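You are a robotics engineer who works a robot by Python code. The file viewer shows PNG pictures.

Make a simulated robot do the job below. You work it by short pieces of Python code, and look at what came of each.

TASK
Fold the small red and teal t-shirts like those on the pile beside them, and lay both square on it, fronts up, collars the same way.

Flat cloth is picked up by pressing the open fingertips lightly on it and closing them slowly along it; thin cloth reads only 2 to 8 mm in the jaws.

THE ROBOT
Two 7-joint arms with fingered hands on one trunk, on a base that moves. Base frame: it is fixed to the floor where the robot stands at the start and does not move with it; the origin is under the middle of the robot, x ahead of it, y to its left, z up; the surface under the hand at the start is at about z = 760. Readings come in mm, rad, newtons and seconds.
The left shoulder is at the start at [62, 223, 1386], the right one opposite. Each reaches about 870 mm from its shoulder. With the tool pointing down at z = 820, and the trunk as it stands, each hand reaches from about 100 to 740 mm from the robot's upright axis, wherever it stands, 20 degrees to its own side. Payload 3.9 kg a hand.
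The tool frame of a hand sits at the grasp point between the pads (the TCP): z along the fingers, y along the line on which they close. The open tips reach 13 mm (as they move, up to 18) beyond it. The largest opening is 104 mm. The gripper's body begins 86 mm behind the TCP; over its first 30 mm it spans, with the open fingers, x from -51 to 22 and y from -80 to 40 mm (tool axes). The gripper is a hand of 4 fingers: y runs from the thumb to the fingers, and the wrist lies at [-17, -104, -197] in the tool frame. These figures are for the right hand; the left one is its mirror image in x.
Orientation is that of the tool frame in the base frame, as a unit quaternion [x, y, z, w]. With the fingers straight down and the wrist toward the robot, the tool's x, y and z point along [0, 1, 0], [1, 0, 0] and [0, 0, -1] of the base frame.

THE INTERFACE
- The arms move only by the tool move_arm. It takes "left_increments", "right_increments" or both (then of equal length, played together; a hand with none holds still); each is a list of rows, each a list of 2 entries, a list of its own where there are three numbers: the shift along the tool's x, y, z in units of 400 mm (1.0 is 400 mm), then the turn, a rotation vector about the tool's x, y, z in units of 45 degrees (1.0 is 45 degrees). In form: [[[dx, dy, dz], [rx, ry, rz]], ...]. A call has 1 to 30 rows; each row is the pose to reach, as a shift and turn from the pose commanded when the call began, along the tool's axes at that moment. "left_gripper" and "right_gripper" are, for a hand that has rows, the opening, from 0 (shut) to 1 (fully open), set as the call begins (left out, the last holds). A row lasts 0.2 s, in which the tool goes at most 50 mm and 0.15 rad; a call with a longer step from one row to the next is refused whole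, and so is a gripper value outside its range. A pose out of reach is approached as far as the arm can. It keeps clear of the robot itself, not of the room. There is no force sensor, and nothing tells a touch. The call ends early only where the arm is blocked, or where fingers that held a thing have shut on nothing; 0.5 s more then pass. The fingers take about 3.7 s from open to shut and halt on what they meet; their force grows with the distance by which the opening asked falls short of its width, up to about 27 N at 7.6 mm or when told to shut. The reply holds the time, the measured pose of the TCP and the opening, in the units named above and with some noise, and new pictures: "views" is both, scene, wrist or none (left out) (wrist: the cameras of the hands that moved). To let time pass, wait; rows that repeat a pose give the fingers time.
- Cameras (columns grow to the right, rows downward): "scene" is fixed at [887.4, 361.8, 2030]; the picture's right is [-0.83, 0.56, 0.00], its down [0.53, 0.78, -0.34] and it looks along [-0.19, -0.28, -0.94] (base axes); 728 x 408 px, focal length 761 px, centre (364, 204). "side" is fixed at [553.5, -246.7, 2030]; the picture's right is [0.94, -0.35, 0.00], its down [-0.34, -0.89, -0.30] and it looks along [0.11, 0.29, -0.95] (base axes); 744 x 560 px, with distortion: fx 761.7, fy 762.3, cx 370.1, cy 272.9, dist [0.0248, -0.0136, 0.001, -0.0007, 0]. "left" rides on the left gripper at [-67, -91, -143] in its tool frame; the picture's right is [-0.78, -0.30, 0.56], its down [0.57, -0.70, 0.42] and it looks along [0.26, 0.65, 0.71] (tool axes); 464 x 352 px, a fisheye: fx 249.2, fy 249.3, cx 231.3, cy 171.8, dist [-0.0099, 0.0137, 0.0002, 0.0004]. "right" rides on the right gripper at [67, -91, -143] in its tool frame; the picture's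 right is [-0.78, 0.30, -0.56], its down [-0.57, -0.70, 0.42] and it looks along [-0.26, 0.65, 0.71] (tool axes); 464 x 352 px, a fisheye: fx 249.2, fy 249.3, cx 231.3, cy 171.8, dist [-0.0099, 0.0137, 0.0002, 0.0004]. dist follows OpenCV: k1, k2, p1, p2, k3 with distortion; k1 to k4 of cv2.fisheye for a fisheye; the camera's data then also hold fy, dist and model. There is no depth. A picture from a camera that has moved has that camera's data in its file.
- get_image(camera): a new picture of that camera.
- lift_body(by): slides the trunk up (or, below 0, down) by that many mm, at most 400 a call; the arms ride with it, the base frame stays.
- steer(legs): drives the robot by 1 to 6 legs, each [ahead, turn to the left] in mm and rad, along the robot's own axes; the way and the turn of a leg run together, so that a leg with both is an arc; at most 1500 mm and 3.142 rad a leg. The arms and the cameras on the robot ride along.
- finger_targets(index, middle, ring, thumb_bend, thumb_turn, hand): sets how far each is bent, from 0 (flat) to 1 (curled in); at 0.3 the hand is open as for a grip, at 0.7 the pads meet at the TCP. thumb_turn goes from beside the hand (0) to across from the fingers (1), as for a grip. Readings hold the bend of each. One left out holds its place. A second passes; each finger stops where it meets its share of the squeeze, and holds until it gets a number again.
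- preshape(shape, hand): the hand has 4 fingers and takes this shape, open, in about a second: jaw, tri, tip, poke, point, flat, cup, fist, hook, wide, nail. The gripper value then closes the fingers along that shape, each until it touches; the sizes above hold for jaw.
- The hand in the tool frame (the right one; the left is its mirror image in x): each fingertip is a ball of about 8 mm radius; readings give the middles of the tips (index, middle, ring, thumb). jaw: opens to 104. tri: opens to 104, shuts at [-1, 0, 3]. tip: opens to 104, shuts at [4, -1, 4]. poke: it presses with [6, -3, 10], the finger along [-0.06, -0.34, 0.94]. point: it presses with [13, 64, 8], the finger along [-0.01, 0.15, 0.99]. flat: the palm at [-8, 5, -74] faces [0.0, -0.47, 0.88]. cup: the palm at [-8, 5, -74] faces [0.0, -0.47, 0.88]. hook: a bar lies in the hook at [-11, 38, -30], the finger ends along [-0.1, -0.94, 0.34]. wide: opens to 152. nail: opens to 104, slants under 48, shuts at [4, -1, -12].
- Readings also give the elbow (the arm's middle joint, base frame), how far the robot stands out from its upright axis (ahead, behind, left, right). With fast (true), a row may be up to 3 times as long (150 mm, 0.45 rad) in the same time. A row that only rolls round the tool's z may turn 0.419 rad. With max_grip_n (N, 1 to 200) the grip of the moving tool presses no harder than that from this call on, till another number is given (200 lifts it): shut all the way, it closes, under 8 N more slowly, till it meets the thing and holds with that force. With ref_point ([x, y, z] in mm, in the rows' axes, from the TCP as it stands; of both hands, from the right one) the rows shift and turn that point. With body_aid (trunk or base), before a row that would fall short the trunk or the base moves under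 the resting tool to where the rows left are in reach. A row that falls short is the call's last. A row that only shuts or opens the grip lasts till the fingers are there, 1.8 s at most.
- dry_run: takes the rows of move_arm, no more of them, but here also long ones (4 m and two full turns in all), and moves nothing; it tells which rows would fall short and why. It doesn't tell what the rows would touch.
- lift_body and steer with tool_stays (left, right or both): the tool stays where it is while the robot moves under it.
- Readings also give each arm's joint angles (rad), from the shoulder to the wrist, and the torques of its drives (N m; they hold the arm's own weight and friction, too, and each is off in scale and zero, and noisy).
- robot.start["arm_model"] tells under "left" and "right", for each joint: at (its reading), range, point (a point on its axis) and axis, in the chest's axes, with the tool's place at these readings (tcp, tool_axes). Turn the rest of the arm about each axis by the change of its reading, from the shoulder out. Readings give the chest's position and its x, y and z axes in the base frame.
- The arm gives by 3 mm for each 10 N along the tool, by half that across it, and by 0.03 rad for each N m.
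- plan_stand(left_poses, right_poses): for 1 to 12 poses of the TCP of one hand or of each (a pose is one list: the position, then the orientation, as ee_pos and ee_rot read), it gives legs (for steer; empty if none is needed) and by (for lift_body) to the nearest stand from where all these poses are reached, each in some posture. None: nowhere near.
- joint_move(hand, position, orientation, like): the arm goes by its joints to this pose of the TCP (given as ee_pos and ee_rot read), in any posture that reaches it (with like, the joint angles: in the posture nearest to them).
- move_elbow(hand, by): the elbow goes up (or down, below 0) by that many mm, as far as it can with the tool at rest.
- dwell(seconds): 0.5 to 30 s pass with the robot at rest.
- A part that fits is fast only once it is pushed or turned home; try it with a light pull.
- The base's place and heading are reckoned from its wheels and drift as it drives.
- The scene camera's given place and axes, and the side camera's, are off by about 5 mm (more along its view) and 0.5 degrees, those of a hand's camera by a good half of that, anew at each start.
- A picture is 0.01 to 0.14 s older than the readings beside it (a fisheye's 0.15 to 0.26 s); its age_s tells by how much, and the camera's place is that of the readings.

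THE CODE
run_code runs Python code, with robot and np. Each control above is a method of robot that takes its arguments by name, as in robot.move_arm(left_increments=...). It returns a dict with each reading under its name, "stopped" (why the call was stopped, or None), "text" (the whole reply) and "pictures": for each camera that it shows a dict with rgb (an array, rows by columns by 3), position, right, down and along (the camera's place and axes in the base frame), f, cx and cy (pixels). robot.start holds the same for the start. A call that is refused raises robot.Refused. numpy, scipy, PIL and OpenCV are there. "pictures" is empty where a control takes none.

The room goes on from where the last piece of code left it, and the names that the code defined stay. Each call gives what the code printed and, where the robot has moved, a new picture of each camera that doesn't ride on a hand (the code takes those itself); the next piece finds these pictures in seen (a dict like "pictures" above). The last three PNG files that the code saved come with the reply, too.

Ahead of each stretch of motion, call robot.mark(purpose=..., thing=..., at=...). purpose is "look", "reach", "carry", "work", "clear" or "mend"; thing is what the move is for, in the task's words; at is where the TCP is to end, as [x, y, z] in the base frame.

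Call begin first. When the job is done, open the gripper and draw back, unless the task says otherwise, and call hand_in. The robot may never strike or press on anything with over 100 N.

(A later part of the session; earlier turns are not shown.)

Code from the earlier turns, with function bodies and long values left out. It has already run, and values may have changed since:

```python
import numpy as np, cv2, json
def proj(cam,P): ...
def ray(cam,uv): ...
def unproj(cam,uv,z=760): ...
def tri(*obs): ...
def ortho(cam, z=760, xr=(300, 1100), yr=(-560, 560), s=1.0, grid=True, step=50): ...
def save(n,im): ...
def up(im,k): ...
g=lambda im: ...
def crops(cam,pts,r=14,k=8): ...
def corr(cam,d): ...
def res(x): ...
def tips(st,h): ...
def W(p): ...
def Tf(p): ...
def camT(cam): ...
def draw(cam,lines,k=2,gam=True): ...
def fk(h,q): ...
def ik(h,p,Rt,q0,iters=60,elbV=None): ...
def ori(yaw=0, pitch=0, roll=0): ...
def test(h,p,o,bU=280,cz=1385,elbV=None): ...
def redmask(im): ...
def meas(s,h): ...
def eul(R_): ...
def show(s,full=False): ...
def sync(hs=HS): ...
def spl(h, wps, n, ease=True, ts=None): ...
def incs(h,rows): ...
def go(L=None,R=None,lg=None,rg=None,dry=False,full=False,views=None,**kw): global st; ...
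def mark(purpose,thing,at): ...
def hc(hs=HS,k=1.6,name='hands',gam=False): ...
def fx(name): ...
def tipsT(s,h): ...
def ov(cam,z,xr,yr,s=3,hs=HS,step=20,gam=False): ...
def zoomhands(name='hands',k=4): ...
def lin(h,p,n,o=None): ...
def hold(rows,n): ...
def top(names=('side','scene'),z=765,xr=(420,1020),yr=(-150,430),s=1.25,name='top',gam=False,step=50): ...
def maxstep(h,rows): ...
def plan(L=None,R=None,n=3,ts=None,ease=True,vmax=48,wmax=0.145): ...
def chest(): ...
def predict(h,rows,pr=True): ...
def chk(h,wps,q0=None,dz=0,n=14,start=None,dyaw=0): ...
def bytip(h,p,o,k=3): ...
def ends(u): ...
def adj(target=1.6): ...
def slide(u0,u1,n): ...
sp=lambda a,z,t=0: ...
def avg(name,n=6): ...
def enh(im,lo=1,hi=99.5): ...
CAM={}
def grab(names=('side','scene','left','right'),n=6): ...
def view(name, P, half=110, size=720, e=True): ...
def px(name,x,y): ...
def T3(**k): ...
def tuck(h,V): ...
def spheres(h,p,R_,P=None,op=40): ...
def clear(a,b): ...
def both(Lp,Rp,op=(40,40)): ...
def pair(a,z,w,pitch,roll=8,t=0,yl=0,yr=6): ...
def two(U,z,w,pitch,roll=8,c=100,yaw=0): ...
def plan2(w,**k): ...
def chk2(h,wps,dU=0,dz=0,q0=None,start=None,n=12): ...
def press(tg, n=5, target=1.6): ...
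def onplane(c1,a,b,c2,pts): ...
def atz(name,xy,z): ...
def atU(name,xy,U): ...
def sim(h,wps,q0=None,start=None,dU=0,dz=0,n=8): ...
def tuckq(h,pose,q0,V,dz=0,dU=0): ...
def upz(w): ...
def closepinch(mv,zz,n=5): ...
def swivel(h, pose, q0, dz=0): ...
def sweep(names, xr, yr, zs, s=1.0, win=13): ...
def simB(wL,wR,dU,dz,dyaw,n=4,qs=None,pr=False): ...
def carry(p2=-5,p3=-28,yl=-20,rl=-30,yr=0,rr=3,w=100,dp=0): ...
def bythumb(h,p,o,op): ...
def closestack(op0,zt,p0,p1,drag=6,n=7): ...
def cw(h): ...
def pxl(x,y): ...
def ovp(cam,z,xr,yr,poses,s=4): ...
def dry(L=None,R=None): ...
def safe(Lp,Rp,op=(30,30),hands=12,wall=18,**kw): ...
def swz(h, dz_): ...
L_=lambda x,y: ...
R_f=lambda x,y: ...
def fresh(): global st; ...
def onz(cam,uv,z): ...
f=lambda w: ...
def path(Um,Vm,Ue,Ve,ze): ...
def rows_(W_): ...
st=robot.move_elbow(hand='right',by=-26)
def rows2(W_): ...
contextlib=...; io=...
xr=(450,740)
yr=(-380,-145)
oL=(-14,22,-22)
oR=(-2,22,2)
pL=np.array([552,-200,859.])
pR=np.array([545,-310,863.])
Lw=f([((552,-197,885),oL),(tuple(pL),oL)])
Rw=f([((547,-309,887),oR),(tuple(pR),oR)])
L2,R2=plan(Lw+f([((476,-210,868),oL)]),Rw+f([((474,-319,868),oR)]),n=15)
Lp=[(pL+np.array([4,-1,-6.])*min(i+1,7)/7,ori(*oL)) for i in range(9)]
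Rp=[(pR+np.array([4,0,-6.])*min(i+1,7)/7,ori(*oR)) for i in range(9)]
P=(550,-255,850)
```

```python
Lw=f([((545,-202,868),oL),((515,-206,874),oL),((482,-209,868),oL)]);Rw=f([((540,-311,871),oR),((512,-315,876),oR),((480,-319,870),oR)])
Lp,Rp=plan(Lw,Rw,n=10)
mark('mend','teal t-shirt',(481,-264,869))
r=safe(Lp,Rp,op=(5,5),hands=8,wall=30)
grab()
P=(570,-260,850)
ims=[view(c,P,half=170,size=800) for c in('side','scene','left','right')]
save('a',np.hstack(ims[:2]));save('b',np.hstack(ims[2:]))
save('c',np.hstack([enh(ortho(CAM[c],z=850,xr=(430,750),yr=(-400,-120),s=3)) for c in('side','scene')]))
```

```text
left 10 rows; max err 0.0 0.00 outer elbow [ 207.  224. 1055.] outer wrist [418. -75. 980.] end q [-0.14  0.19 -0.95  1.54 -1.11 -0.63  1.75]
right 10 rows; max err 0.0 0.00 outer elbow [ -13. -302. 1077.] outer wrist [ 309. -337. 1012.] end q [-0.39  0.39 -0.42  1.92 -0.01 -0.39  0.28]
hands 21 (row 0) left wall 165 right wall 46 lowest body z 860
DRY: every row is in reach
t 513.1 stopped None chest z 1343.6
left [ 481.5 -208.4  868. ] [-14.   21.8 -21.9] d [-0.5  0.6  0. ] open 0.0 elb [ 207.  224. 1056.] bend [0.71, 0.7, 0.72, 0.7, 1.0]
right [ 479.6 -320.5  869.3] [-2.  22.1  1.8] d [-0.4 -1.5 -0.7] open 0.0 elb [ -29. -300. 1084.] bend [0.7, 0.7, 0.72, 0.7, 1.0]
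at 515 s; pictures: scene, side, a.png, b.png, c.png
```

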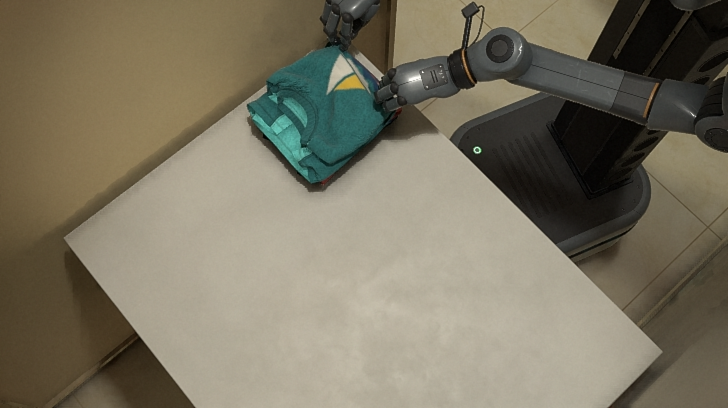

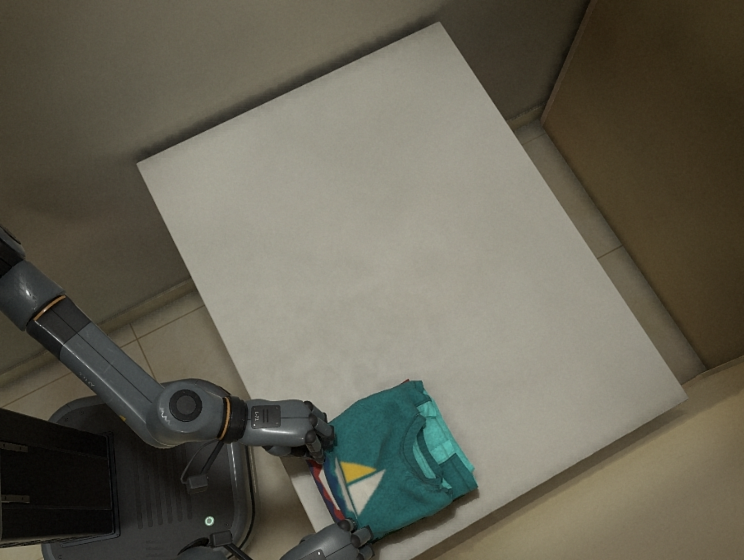

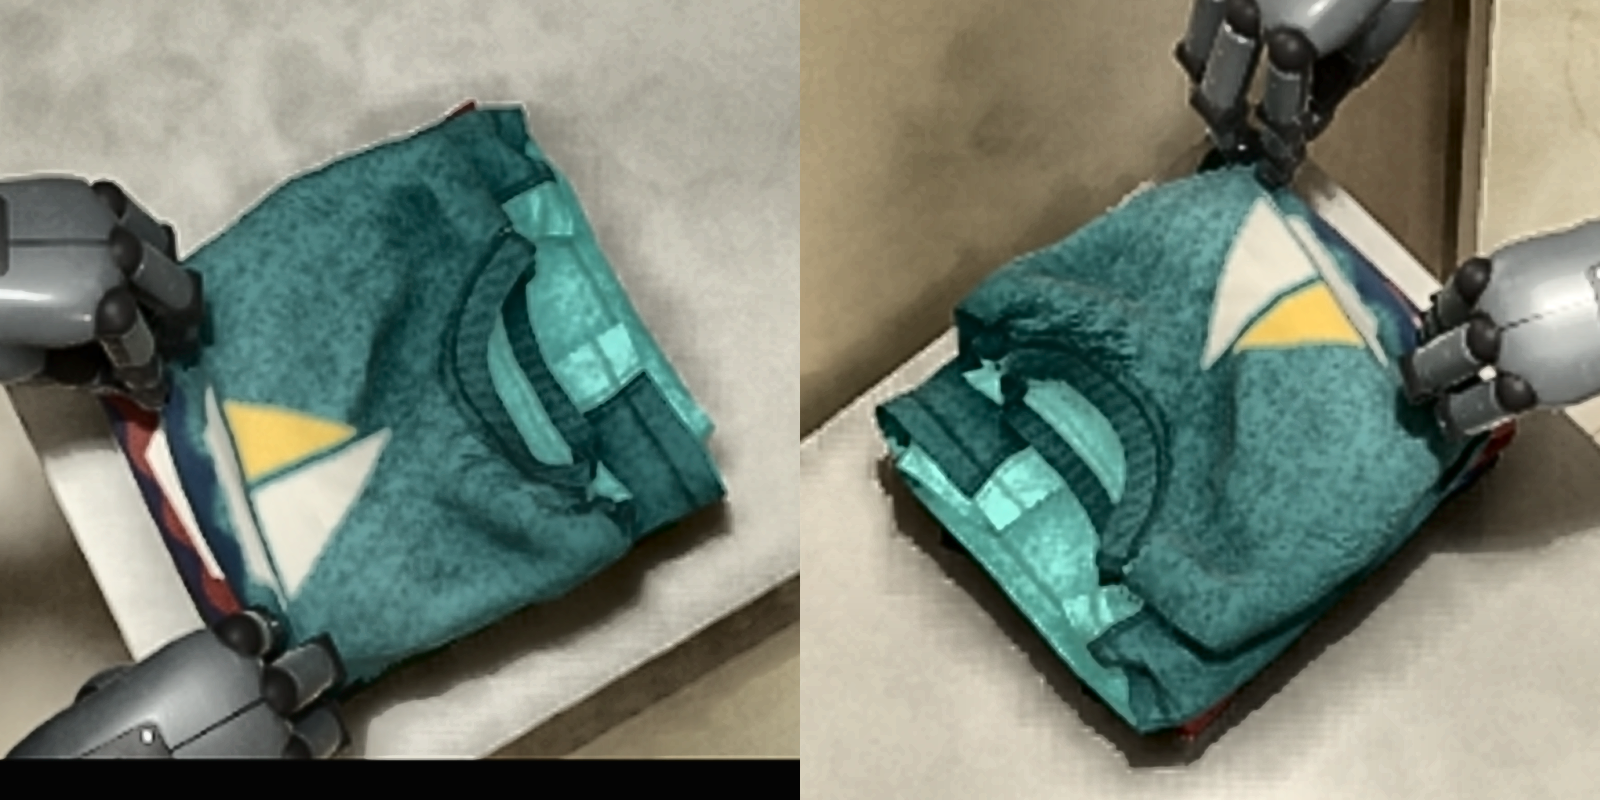

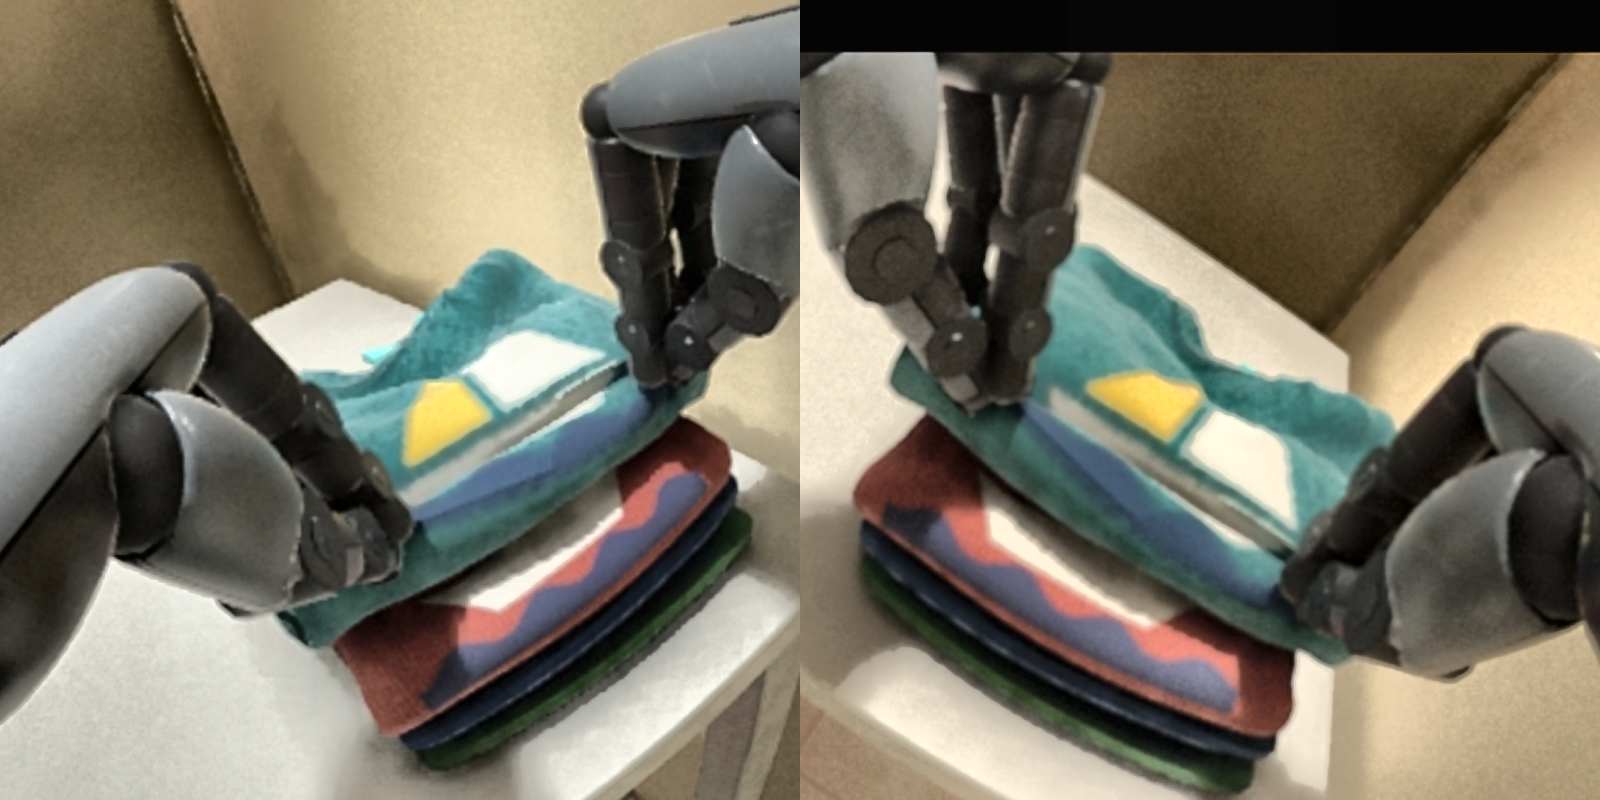

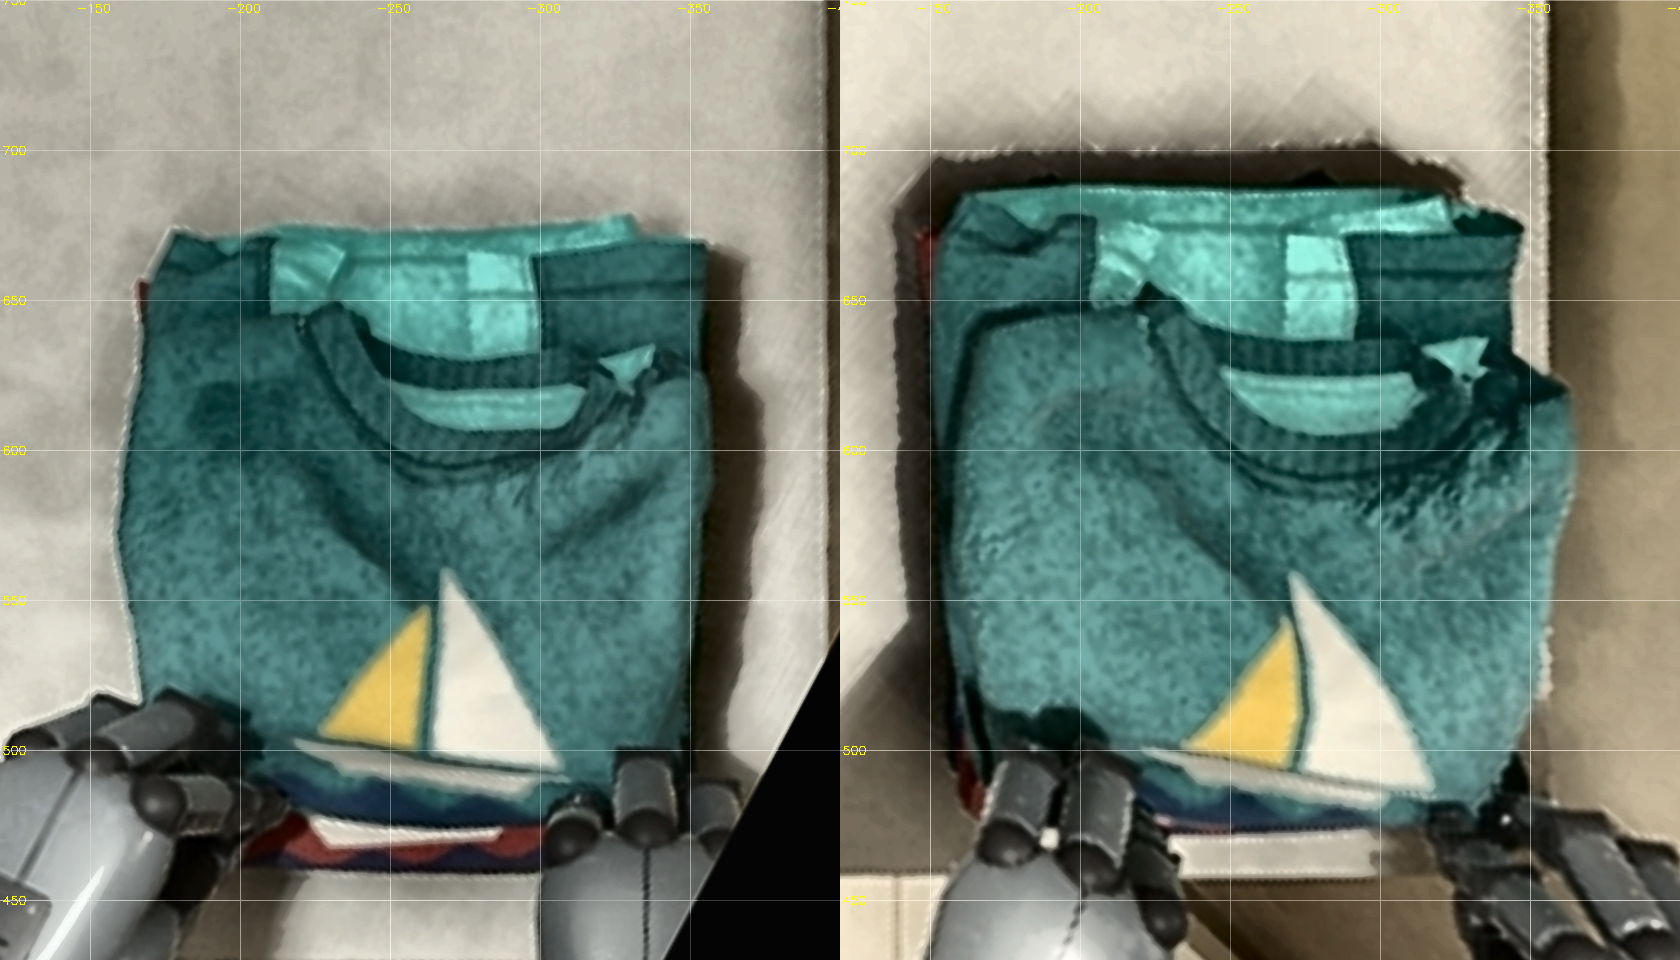

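```python
Lp,Rp=plan(f([((462,-211,860),oL)]),f([((461,-321,861),oR)]),n=4)
mark('mend','teal t-shirt',(461,-266,860))
r=safe(Lp,Rp,op=(5,5),hands=8,wall=30)
if r:
    Lw=f([((460,-211,862),oL),((458,-211,872),oL),((480,-208,915),(-13,18,-22)),((590,-200,925),(-8,2,-20))])
    Rw=f([((459,-321,863),oR),((457,-321,874),oR),((480,-320,918),(-1,18,2)),((580,-322,930),(0,2,2))])
    Lp,Rp=plan(Lw,Rw,n=17,ts=[0.15,0.38,0.6,1.0]);print(len(Lp))
    mark('mend','teal t-shirt',(585,-261,927))
    r=safe(Lp,Rp,op=(40,40),hands=8,wall=30,lg=0.38,rg=0.38)
grab()
P=(570,-260,850)
ims=[view(c,P,half=170,size=800) for c in('side','scene','left','right')]
save('a',np.hstack(ims[:2]));save('b',np.hstack(ims[2:]))
save('c',np.hstack([enh(ortho(CAM[c],z=850,xr=(430,750),yr=(-400,-120),s=3)) for c in('side','scene')]))
```

```text
left 4 rows; max err 0.0 0.00 outer elbow [ 198.  225. 1056.] outer wrist [343. -83. 991.] end q [-0.17  0.18 -0.97  1.52 -1.19 -0.64  1.82]
right 4 rows; max err 0.0 0.00 outer elbow [ -31. -300. 1085.] outer wrist [ 290. -339. 1003.] end q [-0.44  0.41 -0.42  1.92 -0.01 -0.34  0.27]
hands 22 (row 0) left wall 164 right wall 44 lowest body z 864
DRY: every row is in reach
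t 516.0 stopped None chest z 1343.3
left [ 461.6 -210.3  860.5] [-14.   21.8 -21.9] d [-0.4  0.7  0.5] open 0.0 elb [ 216.  233. 1056.] bend [0.71, 0.7, 0.72, 0.7, 1.0]
right [ 460.6 -322.   860.5] [-2.  22.1  1.8] d [-0.4 -1.  -0.5] open 0.0 elb [ -44. -298. 1090.] bend [0.7, 0.7, 0.72, 0.7, 1.0]
17
left 17 rows; max err 0.0 0.00 outer elbow [ 211.  235. 1057.] outer wrist [322. -85. 993.] end q [ 0.18  0.14 -0.78  1.68 -0.23 -1.08  1.22]
right 17 rows; max err 0.0 0.00 outer elbow [ 122. -374. 1088.] outer wrist [ 469. -346. 1122.] end q [ 0.16  0.48 -0.5   1.83  0.32 -1.05  0.35]
hands 13 (row 16) left wall 154 right wall 26 lowest body z 858
DRY: every row is in reach
NOT MOVED [ 12.6 154.5  25.8   0. ] True
at 519 s; pictures: scene, side, a.png, b.png, c.png
```

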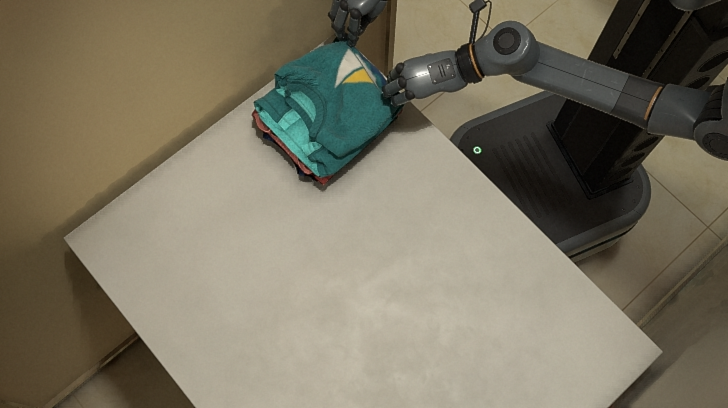

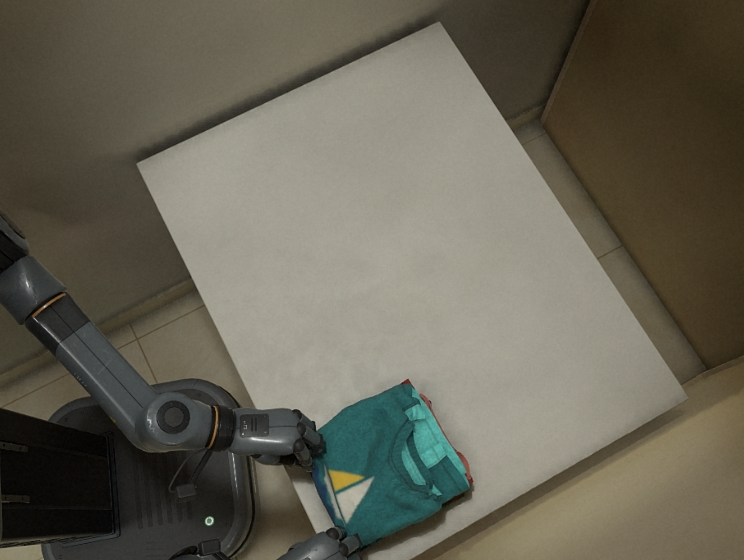

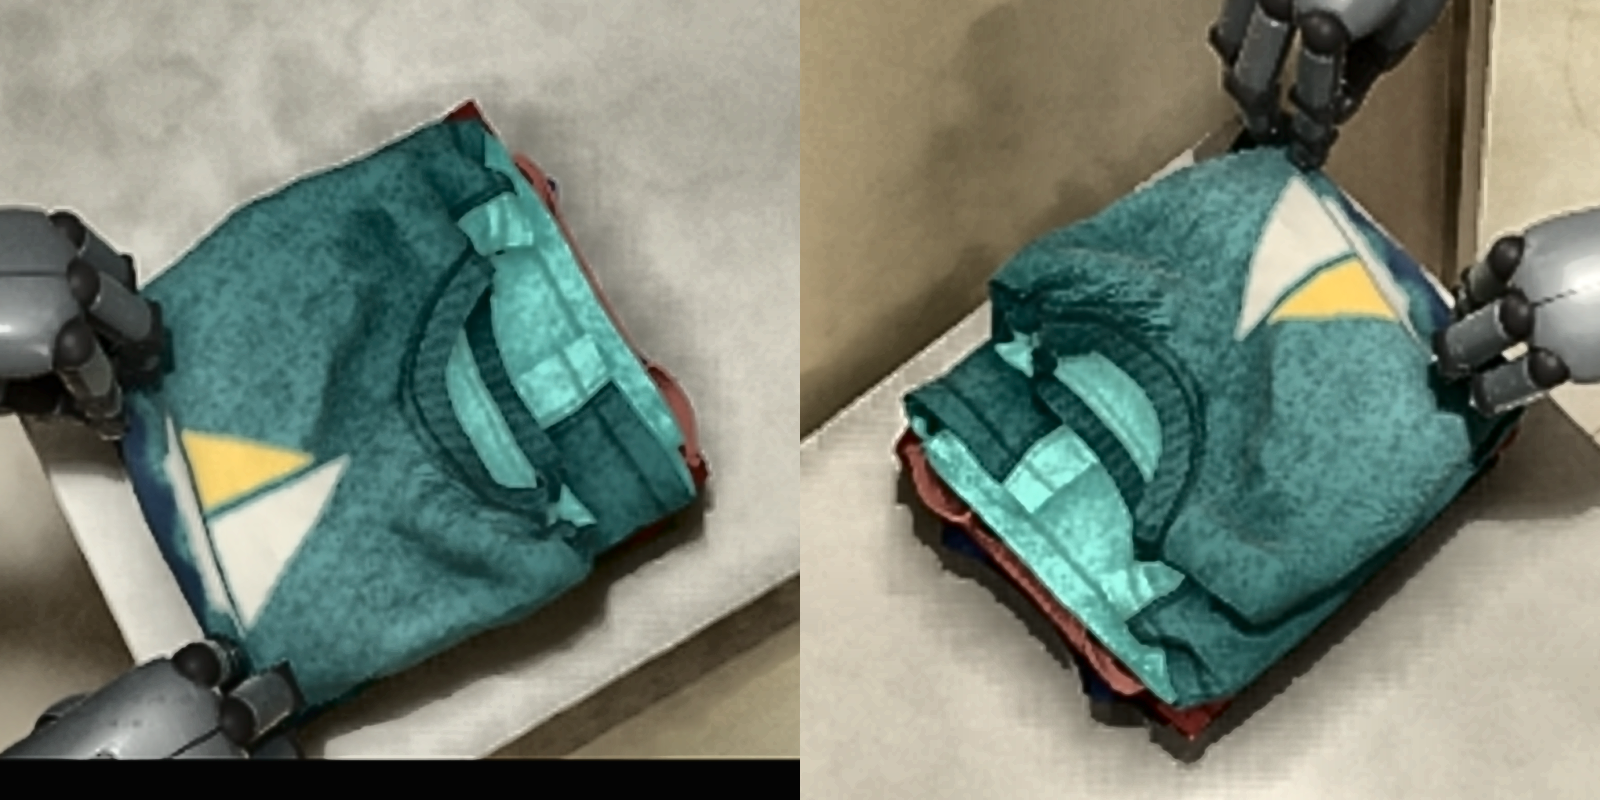

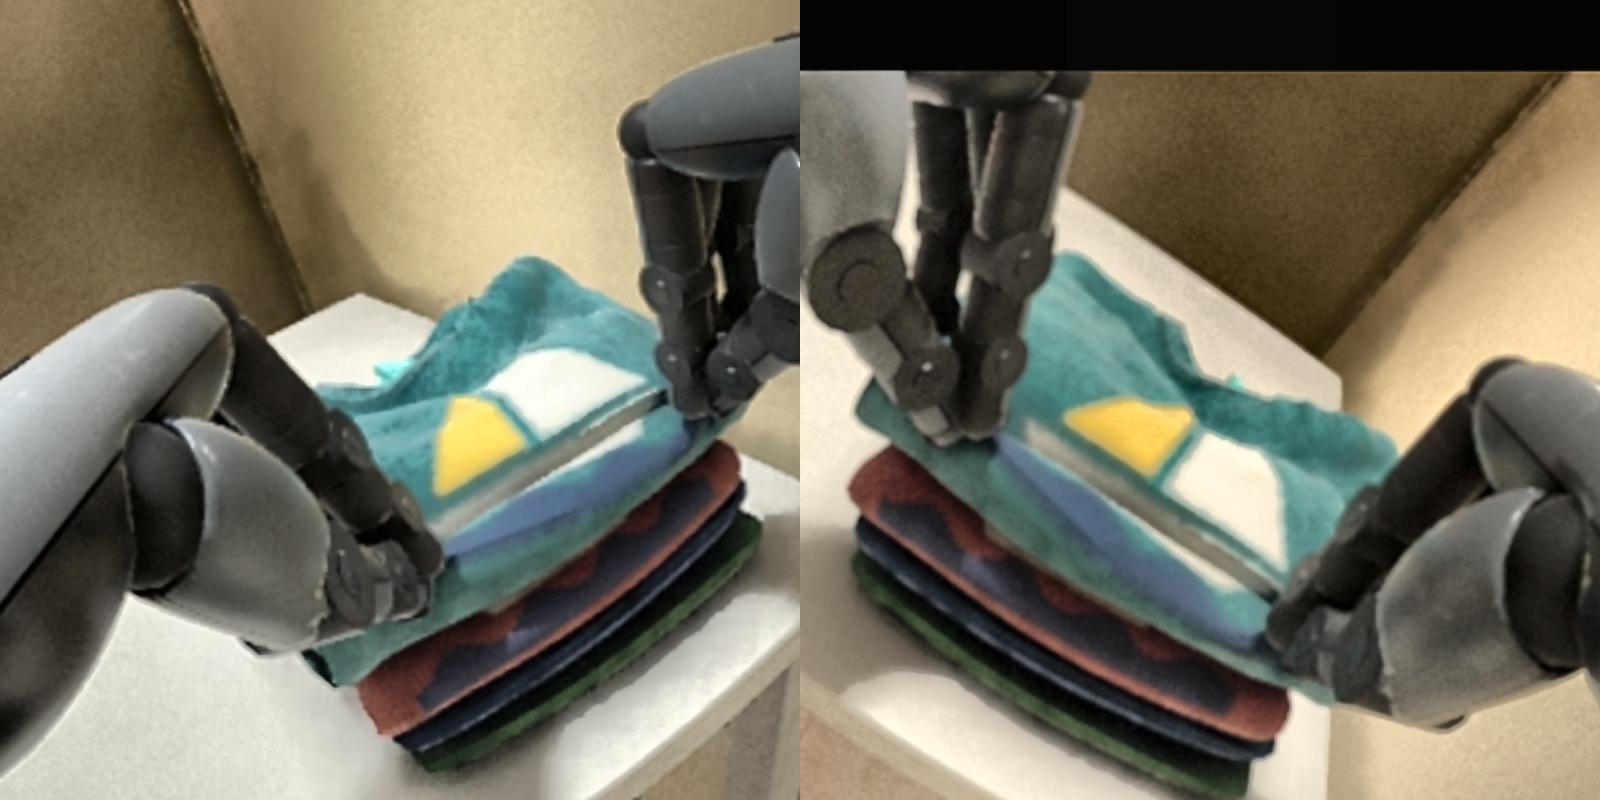

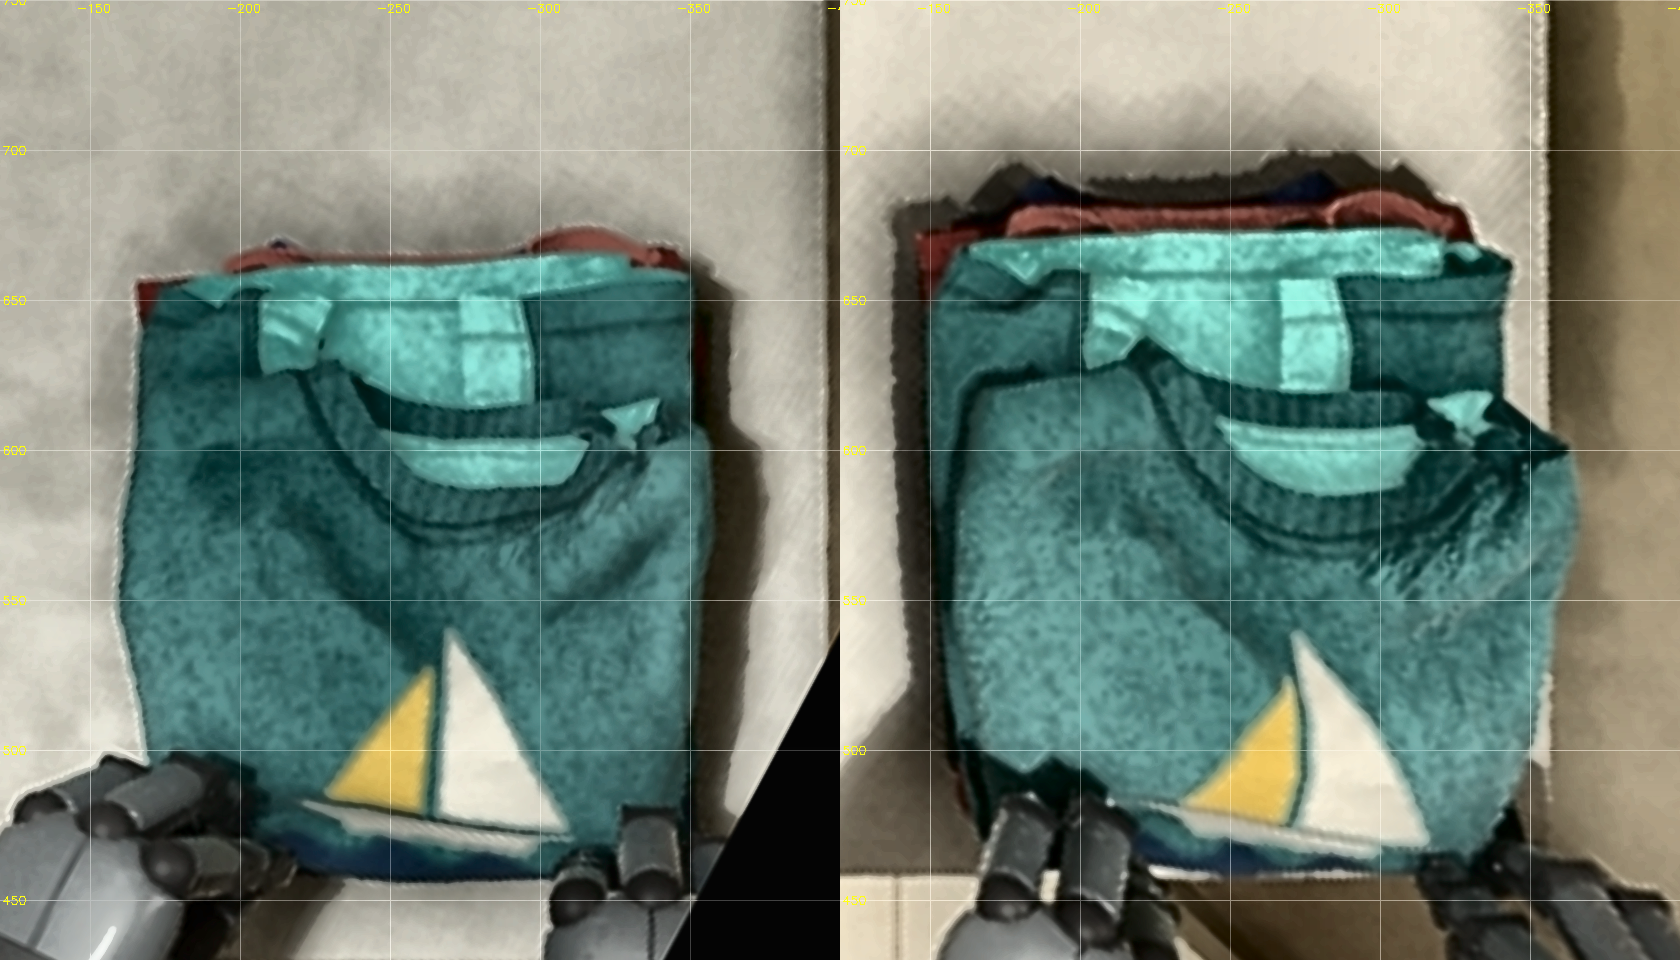

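```python
print('L junction',T3(side=(470,250),scene=(360,555)))
print('L tip',T3(side=(495,258),scene=(335,548)))
print('R allowance tip',T3(side=(595,523),scene=(195,347)),T3(side=(562,485),scene=(233,372)))
print('R shoulder',T3(side=(590,570),scene=(195,280),left=(530,257)))
print('R flap corner',T3(side=(612,382),scene=(203,480)),T3(side=(693,492),scene=(105,400)))
print('R flap/back collar',T3(side=(545,430),scene=(262,425)))
print('L flap',T3(side=(500,188),scene=(330,625)),T3(side=(457,215),scene=(383,583)))
print('collar front',T3(side=(533,487),scene=(258,385)),T3(side=(465,330),scene=(350,480)))
xr=(520,690);yr=(-380,-145)
Z2,b2=sweep(('side','scene'),xr,yr,np.arange(825,905,1.5),s=2,win=25)
Vs=list(range(-165,-365,-10));print('    ',' '.join('%4d'%v for v in Vs))
for U in list(range(660,530,-10)):
    print(U,' ',' '.join('%4d'%Z2[int((xr[1]-U)*2),int((yr[1]-v)*2)] if b2[int((xr[1]-U)*2),int((yr[1]-v)*2)]>0.25 else '   .' for v in Vs))
```

```text
L junction (array([ 626.079, -219.774,  840.634]), array([0.4, 0.4]))
L tip (array([ 633.084, -227.744,  844.538]), array([0., 0.]))
R allowance tip (array([ 617.192, -339.889,  843.167]), array([0., 0.])) (array([ 612.566, -320.461,  842.359]), array([0.3, 0.3]))
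R shoulder (array([ 602.866, -355.318,  869.934]), array([2. , 3.7, 5.4]))
R flap corner (array([ 652.089, -294.226,  832.086]), array([0.5, 0.5])) (array([ 659.814, -348.71 ,  836.074]), array([0.4, 0.4]))
R flap/back collar (array([ 617.395, -297.652,  832.925]), array([1., 1.]))
L flap (array([ 652.576, -204.095,  835.518]), array([2.9, 2.9])) (array([ 627.74 , -204.023,  840.891]), array([0.3, 0.3]))
collar front (array([ 603.488, -315.975,  825.774]), array([0.5, 0.5])) (array([ 607.908, -247.732,  843.845]), array([0.3, 0.3]))
     -165 -175 -185 -195 -205 -215 -225 -235 -245 -255 -265 -275 -285 -295 -305 -315 -325 -335 -345 -355
660      .  837  852    .  898  865  865  865  865  904  862  901  904  829  831  838  835  826    .  894
650      .  825  831  829  841  838  840    .  825  825  825  835  834  831  831  838  841  843  862  876
640      .  832  837  840  841  841  838  840  825  825  825  835  834  834  832  835  841  841  861  886
630      .    .  846  846  838  838  837  838  825  825  825  834  834  834  834  835  838  885  862  862
620    843  847  846  850  855  856  856  855  829  831  832  835  835  834  841  840  838  841  862  891
610    837  859  861  858  858  858  856  855    .  834  834  837  838  840  841  841  840  843    .  894
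600    834  862  862  861  856  855  853  853  852  837  837  840  841  841  841  844  849  871  870    .
590    834  859  861  904    .  850  849  852  852  852  853  856  858  856  850  847  874  876    .    .
580      .  858  858  856  856  853  849  849  850  853  858  861  864  865    .  876  880    .    .    .
570    888  859  859  859  859  858  861  859  847  853  858  862  874  876  882  879  886  880  825    .
560      .  859  861  861  861  859  861  858  849  850  856  862  873  874  876  883  882  829    .  841
550    837  859  861  862  862  861  862  864  880  850  853  861  867  873  876  882    .  880    .    .
540      .  861  862  864  864  864  864  864  865  862  856  856  864  864    .  903  865  867    .  859
at 519 s; pictures: none, as the robot has not moved
```

```python
def q_(Lp,Rp,op):
    with contextlib.redirect_stdout(io.StringIO()):
        r=both(Lp,Rp,op);o=predict('right',Rp)
    E=np.array([x[3][3] for x in o]);return np.round(r,1),np.round(E[np.argmin(E[:,1])]),np.round(E[-1])
for yR,rR in [(0,2),(-2,0),(-4,0),(-4,-2),(0,-2),(0,-5),(4,-5)]:
  for yL,rL in [(-5,-20),(-12,-22)]:
    Lw=f([((458,-211,872),oL),((485,-208,905),(-13,20,-22)),((590,-200,900),(yL,5,rL)),((606,-198,852),(yL,0,rL)),((660,-196,875),(yL,-3,rL)),((720,-196,860),(yL,5,rL)),((720,-196,920),(yL,10,rL))])
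    Rw=f([((457,-321,874),oR),((485,-321,908),(-2,20,1)),((580,-322,905),(yR,5,rR)),((598,-323,852),(yR,0,rR)),((660,-315,875),(yR,-3,rR)),((720,-314,860),(yR,5,rR)),((720,-314,920),(yR,10,rR))])
    L2,R2=plan(Lw,Rw,n=40);print((yR,rR),(yL,rL),*q_(L2,R2,(35,35)))
```

```text
(0, 2) (-5, -20) [  3.4 154.2  34.2   0. ] [ 113. -359. 1080.] [ 234. -338. 1109.]
(0, 2) (-12, -22) [ 19.  154.2  34.2   0. ] [ 113. -359. 1080.] [ 234. -338. 1109.]
(-2, 0) (-5, -20) [ -3.7 154.2  44.1   0. ] [ 114. -344. 1074.] [ 234. -327. 1105.]
(-2, 0) (-12, -22) [ 11.7 154.2  44.1   0. ] [ 114. -344. 1074.] [ 234. -327. 1105.]
(-4, 0) (-5, -20) [ -6.3 154.2  44.1   0. ] [ 113. -335. 1071.] [ 234. -321. 1103.]
(-4, 0) (-12, -22) [  9.  154.2  44.1   0. ] [ 113. -335. 1071.] [ 234. -321. 1103.]
(-4, -2) (-5, -20) [ -9.9 154.2  44.1   0. ] [ 114. -330. 1069.] [ 235. -316. 1101.]
(-4, -2) (-12, -22) [  5.  154.2  44.1   0. ] [ 114. -330. 1069.] [ 235. -316. 1101.]
(0, -2) (-5, -20) [ -4.8 154.2  43.4   0. ] [ 114. -347. 1075.] [ 234. -329. 1106.]
(0, -2) (-12, -22) [ 10.3 154.2  43.4   0. ] [ 114. -347. 1075.] [ 234. -329. 1106.]
(0, -5) (-5, -20) [ -9.5 154.2  44.1   0. ] [ 115. -338. 1072.] [ 235. -322. 1103.]
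(0, -5) (-12, -22) [  4.9 154.2  44.1   0. ] [ 115. -338. 1072.] [ 235. -322. 1103.]
(4, -5) (-5, -20) [ -3.6 154.2  38.    0. ] [ 115. -355. 1079.] [ 235. -334. 1108.]
(4, -5) (-12, -22) [ 11.  154.2  38.    0. ] [ 115. -355. 1079.] [ 235. -334. 1108.]
at 519 s; pictures: none, as the robot has not moved
```

```python
oL2=(-11,0,-20);oR2=(-2,0,1)
Lw=f([((461,-211,861),oL),((459,-211,873),oL),((487,-207,906),(-13,20,-22)),((570,-198,908),(-12,8,-21)),((606,-195,897),(-11,2,-20))])
Rw=f([((460,-321,862),oR),((458,-321,875),oR),((487,-321,910),(-2,20,1)),((568,-322,912),(-2,8,1)),((602,-323,900),(-2,2,1))])
Lp,Rp=plan(Lw,Rw,n=16,ts=[0.12,0.3,0.52,0.82,1.0]);print(len(Lp))
mark('mend','teal t-shirt',(604,-259,898))
r=safe(Lp,Rp,op=(24,24),hands=8,wall=32,lg=0.22,rg=0.22)
if r:
    grab()
    P=(590,-260,850)
    ims=[view(c,P,half=150,size=800) for c in('side','scene','left','right')]
    save('a',np.hstack(ims[:2]));save('b',np.hstack(ims[2:]))
    save('c',np.hstack([enh(ov(CAM[c],845,(430,700),(-400,-130),s=3)) for c in('side','scene')]))
    print(np.round(tipsT(st,'left')),np.round(tipsT(st,'right')))
```

```text
16
left 16 rows; max err 0.0 0.00 outer elbow [ 212.  235. 1057.] outer wrist [ 366.  -84. 1040.] end q [ 0.23  0.22 -0.81  1.59 -0.15 -0.97  1.23]
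right 16 rows; max err 0.0 0.00 outer elbow [ 136. -349. 1079.] outer wrist [ 490. -339. 1092.] end q [ 0.19  0.38 -0.49  1.67  0.24 -1.    0.33]
hands 18 (row 15) left wall 154 right wall 42 lowest body z 861
DRY: every row is in reach
t 524.3 stopped None chest z 1343.5
left [ 605.5 -194.4  896.8] [-11.3   1.8 -19.9] d [-0.5  0.6 -0.2] open 24.1 elb [ 322.  197. 1069.] bend [0.62, 0.62, 0.61, 0.61, 1.0]
right [ 602.1 -324.6  899.7] [-2.   1.7  0.7] d [ 0.1 -1.6 -0.3] open 21.5 elb [ 143. -348. 1080.] bend [0.61, 0.61, 0.61, 0.62, 1.0]
[[ 622. -207.  897.]
 [ 626. -188.  890.]
 [ 630. -170.  886.]
 [ 586. -191.  893.]] [[ 621. -317.  896.]
 [ 622. -336.  896.]
 [ 621. -356.  899.]
 [ 583. -324.  896.]]
at 524 s; pictures: scene, side, a.png, b.png, c.png
```

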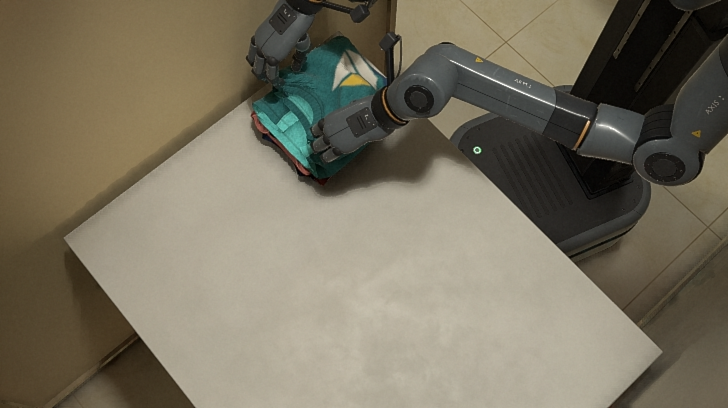

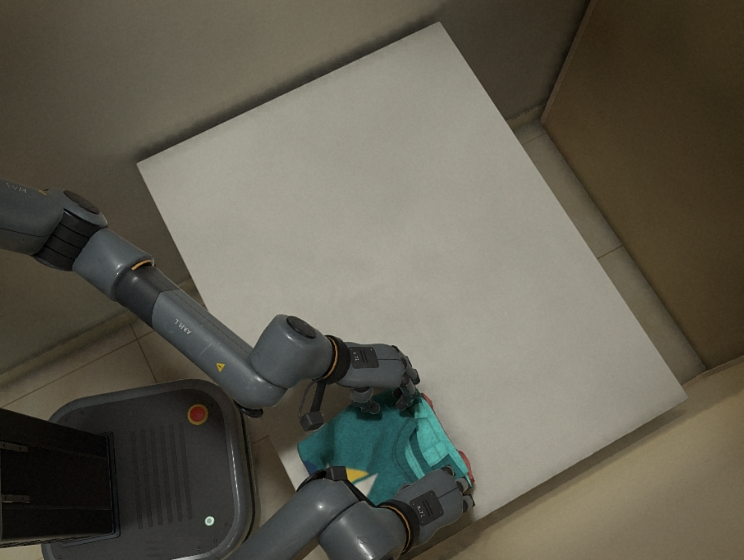

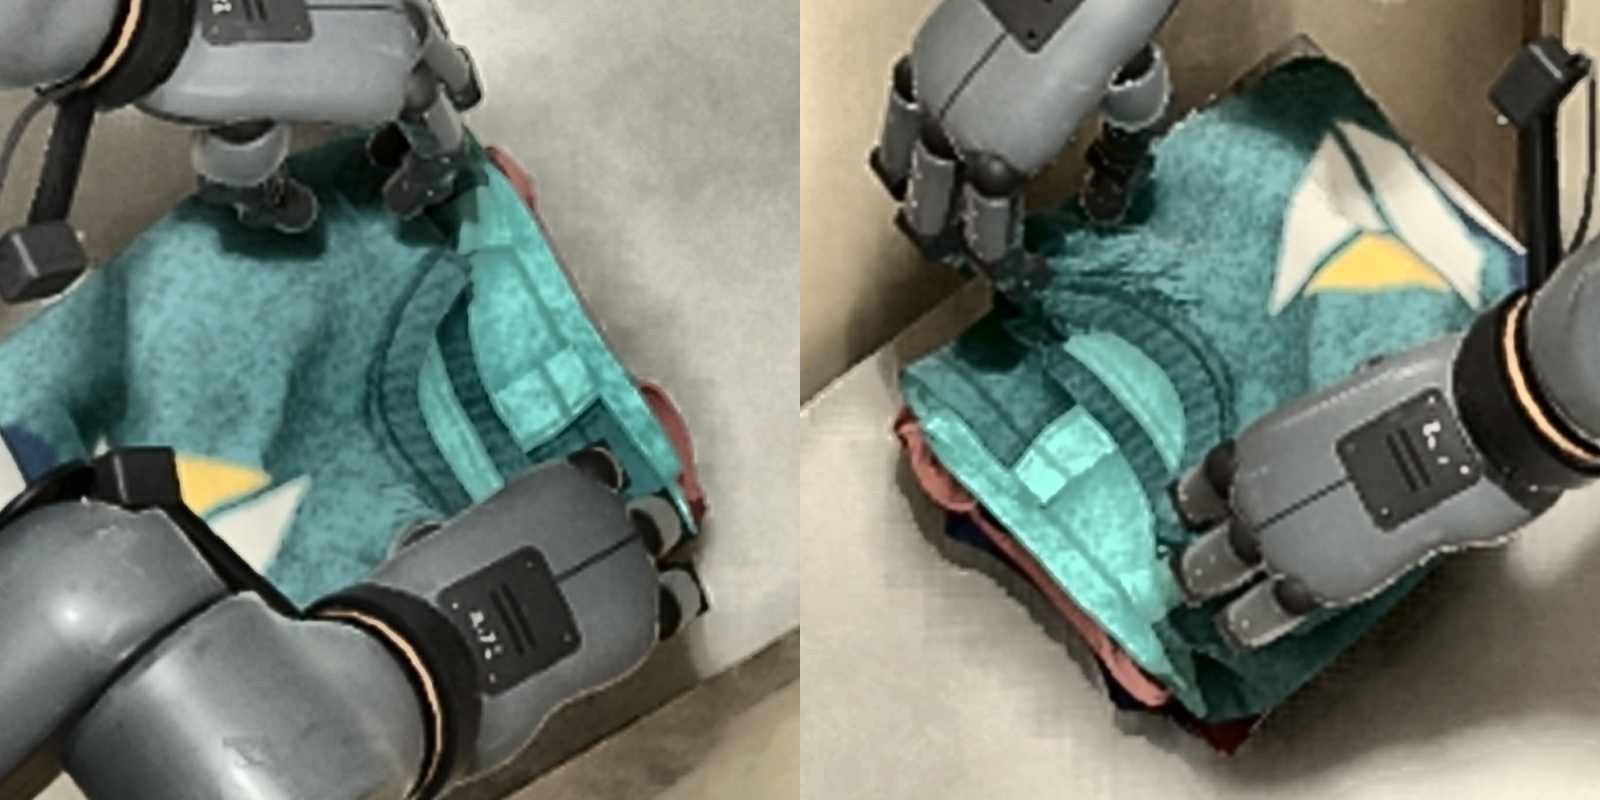

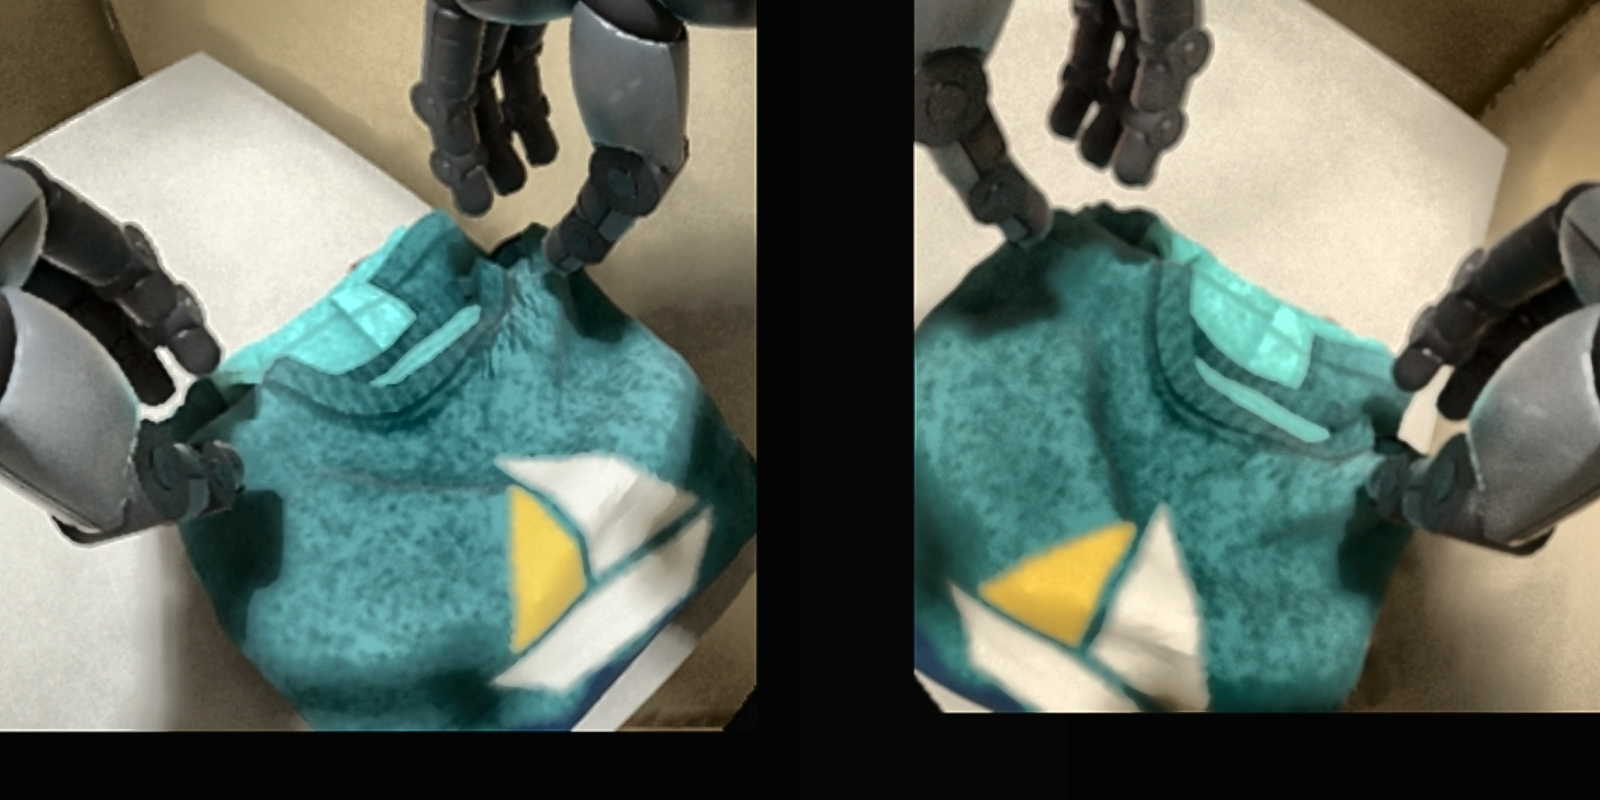

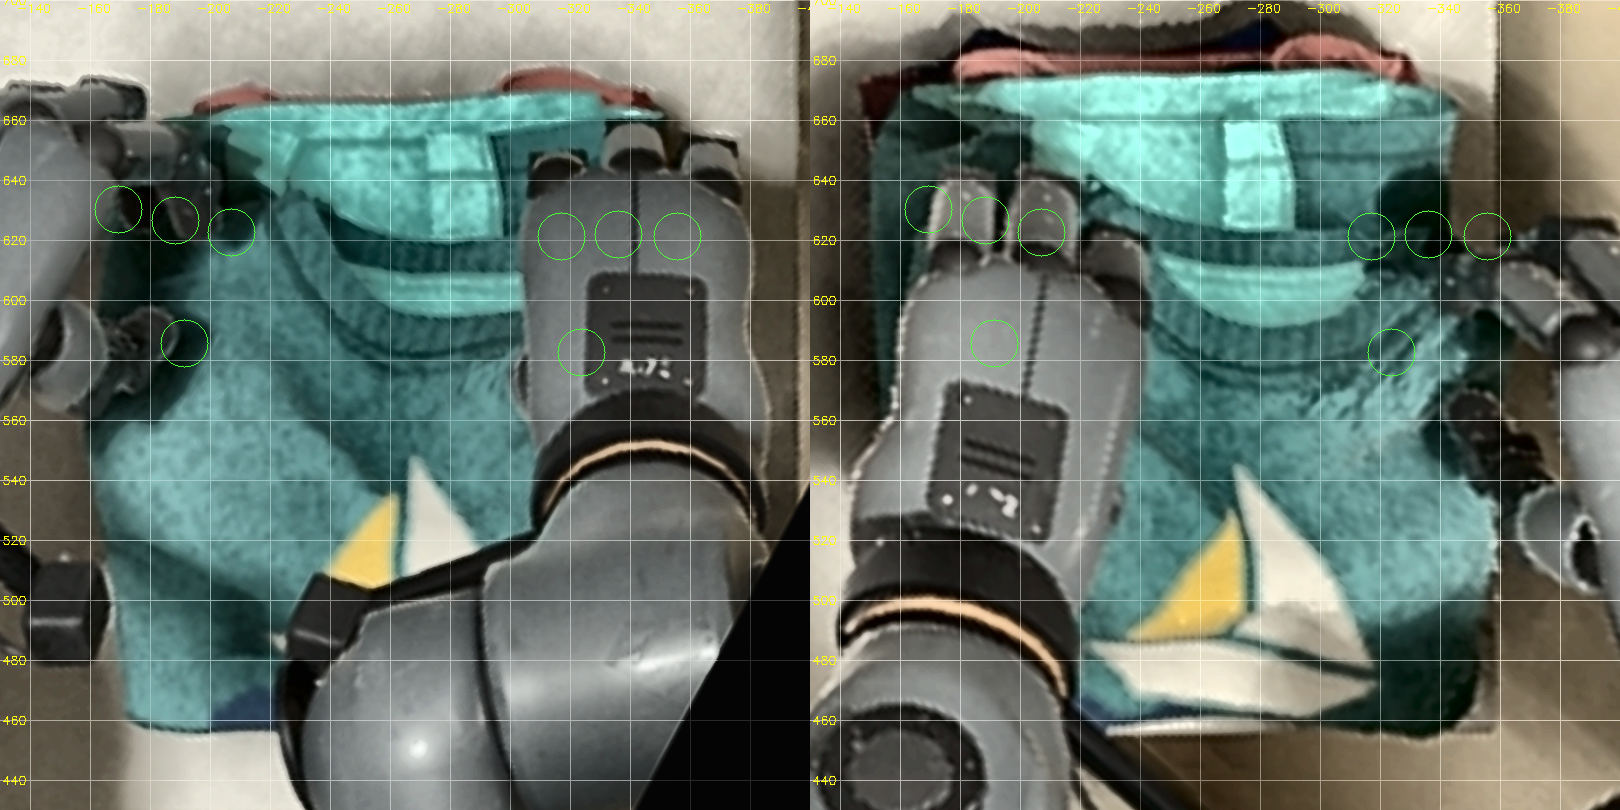

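```python
print('R tip',T3(left=(482,262),right=(568,422)),T3(left=(482,262),scene=(225,322)))
print('L junction',T3(left=(262,385),right=(358,258),side=(445,248)))
print('L tip',T3(left=(275,360),right=(395,265),side=(470,262)))
xr=(540,680);yr=(-380,-145)
Z2,b2=sweep(('left','right','side','scene'),xr,yr,np.arange(825,905,1.5),s=2,win=21)
Vs=list(range(-175,-365,-10));print('    ',' '.join('%4d'%v for v in Vs))
for U in list(range(660,545,-10)):
    print(U,' ',' '.join('%4d'%Z2[int((xr[1]-U)*2),int((yr[1]-v)*2)] if b2[int((xr[1]-U)*2),int((yr[1]-v)*2)]>0.6 else '   .' for v in Vs))
save('a',np.vstack([np.hstack([enh(g(ov(CAM[c],z,(560,670),(-370,-160),s=4,step=10))) for c in('left','right')]) for z in(845,858)]))
```

```text
R tip (array([ 606.601, -316.152,  870.847]), array([1., 1.])) (array([ 617.467, -330.114,  848.495]), array([1.1, 1.1]))
L junction (array([ 628.251, -219.678,  854.718]), array([3.4, 3.4, 2.3]))
L tip (array([ 634.876, -230.533,  854.135]), array([2.9, 1.1, 1.9]))
     -175 -185 -195 -205 -215 -225 -235 -245 -255 -265 -275 -285 -295 -305 -315 -325 -335 -345 -355
660    825  904  874  831  825  825  832  831  832  832  832  843  829  840  840  837  838  886  849
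650    879  835  865  829  837  847  841  825  825  825  850  832  831  852  838  904  837  834  886
640    862  849  876  838  841  858  852  855  825  835  835  832  832  868  865  840  834  840  876
630    856  897  862  862  864  873  868  828  829  829  834  829  834  838  844  841  841  841  831
620    825  889  867  864  862  888  868  871  831  831  834  837  837  904  859  840  840  847  874
610    844  846  862  867  871  904  870  862  835  837  838  840  840  840  862  859  870  867  867
600    904    .  876  865  862  868  855  864  846  847  846  846  846  849  856  904  862  874  865
590    870  825  850  855  862  864  849  852  853  855  855  855  853  864  876  873  858  847    .
580    870  835  859  856  855  864  862  850  855  858  861  862  873  877  883  871  853  834  856
570    825  855  865  880  879  873  864  849  852  858  862  870  873  885  882  867  852  867  855
560    861  867  891  874  871  870  865  864  852  858  861  867  874  877  876  864  846  828  877
550    867  882  898  873  871  871  871  852  864  858  859  864  879  900  880  864  862  855  849
at 524 s; pictures: a.png
```

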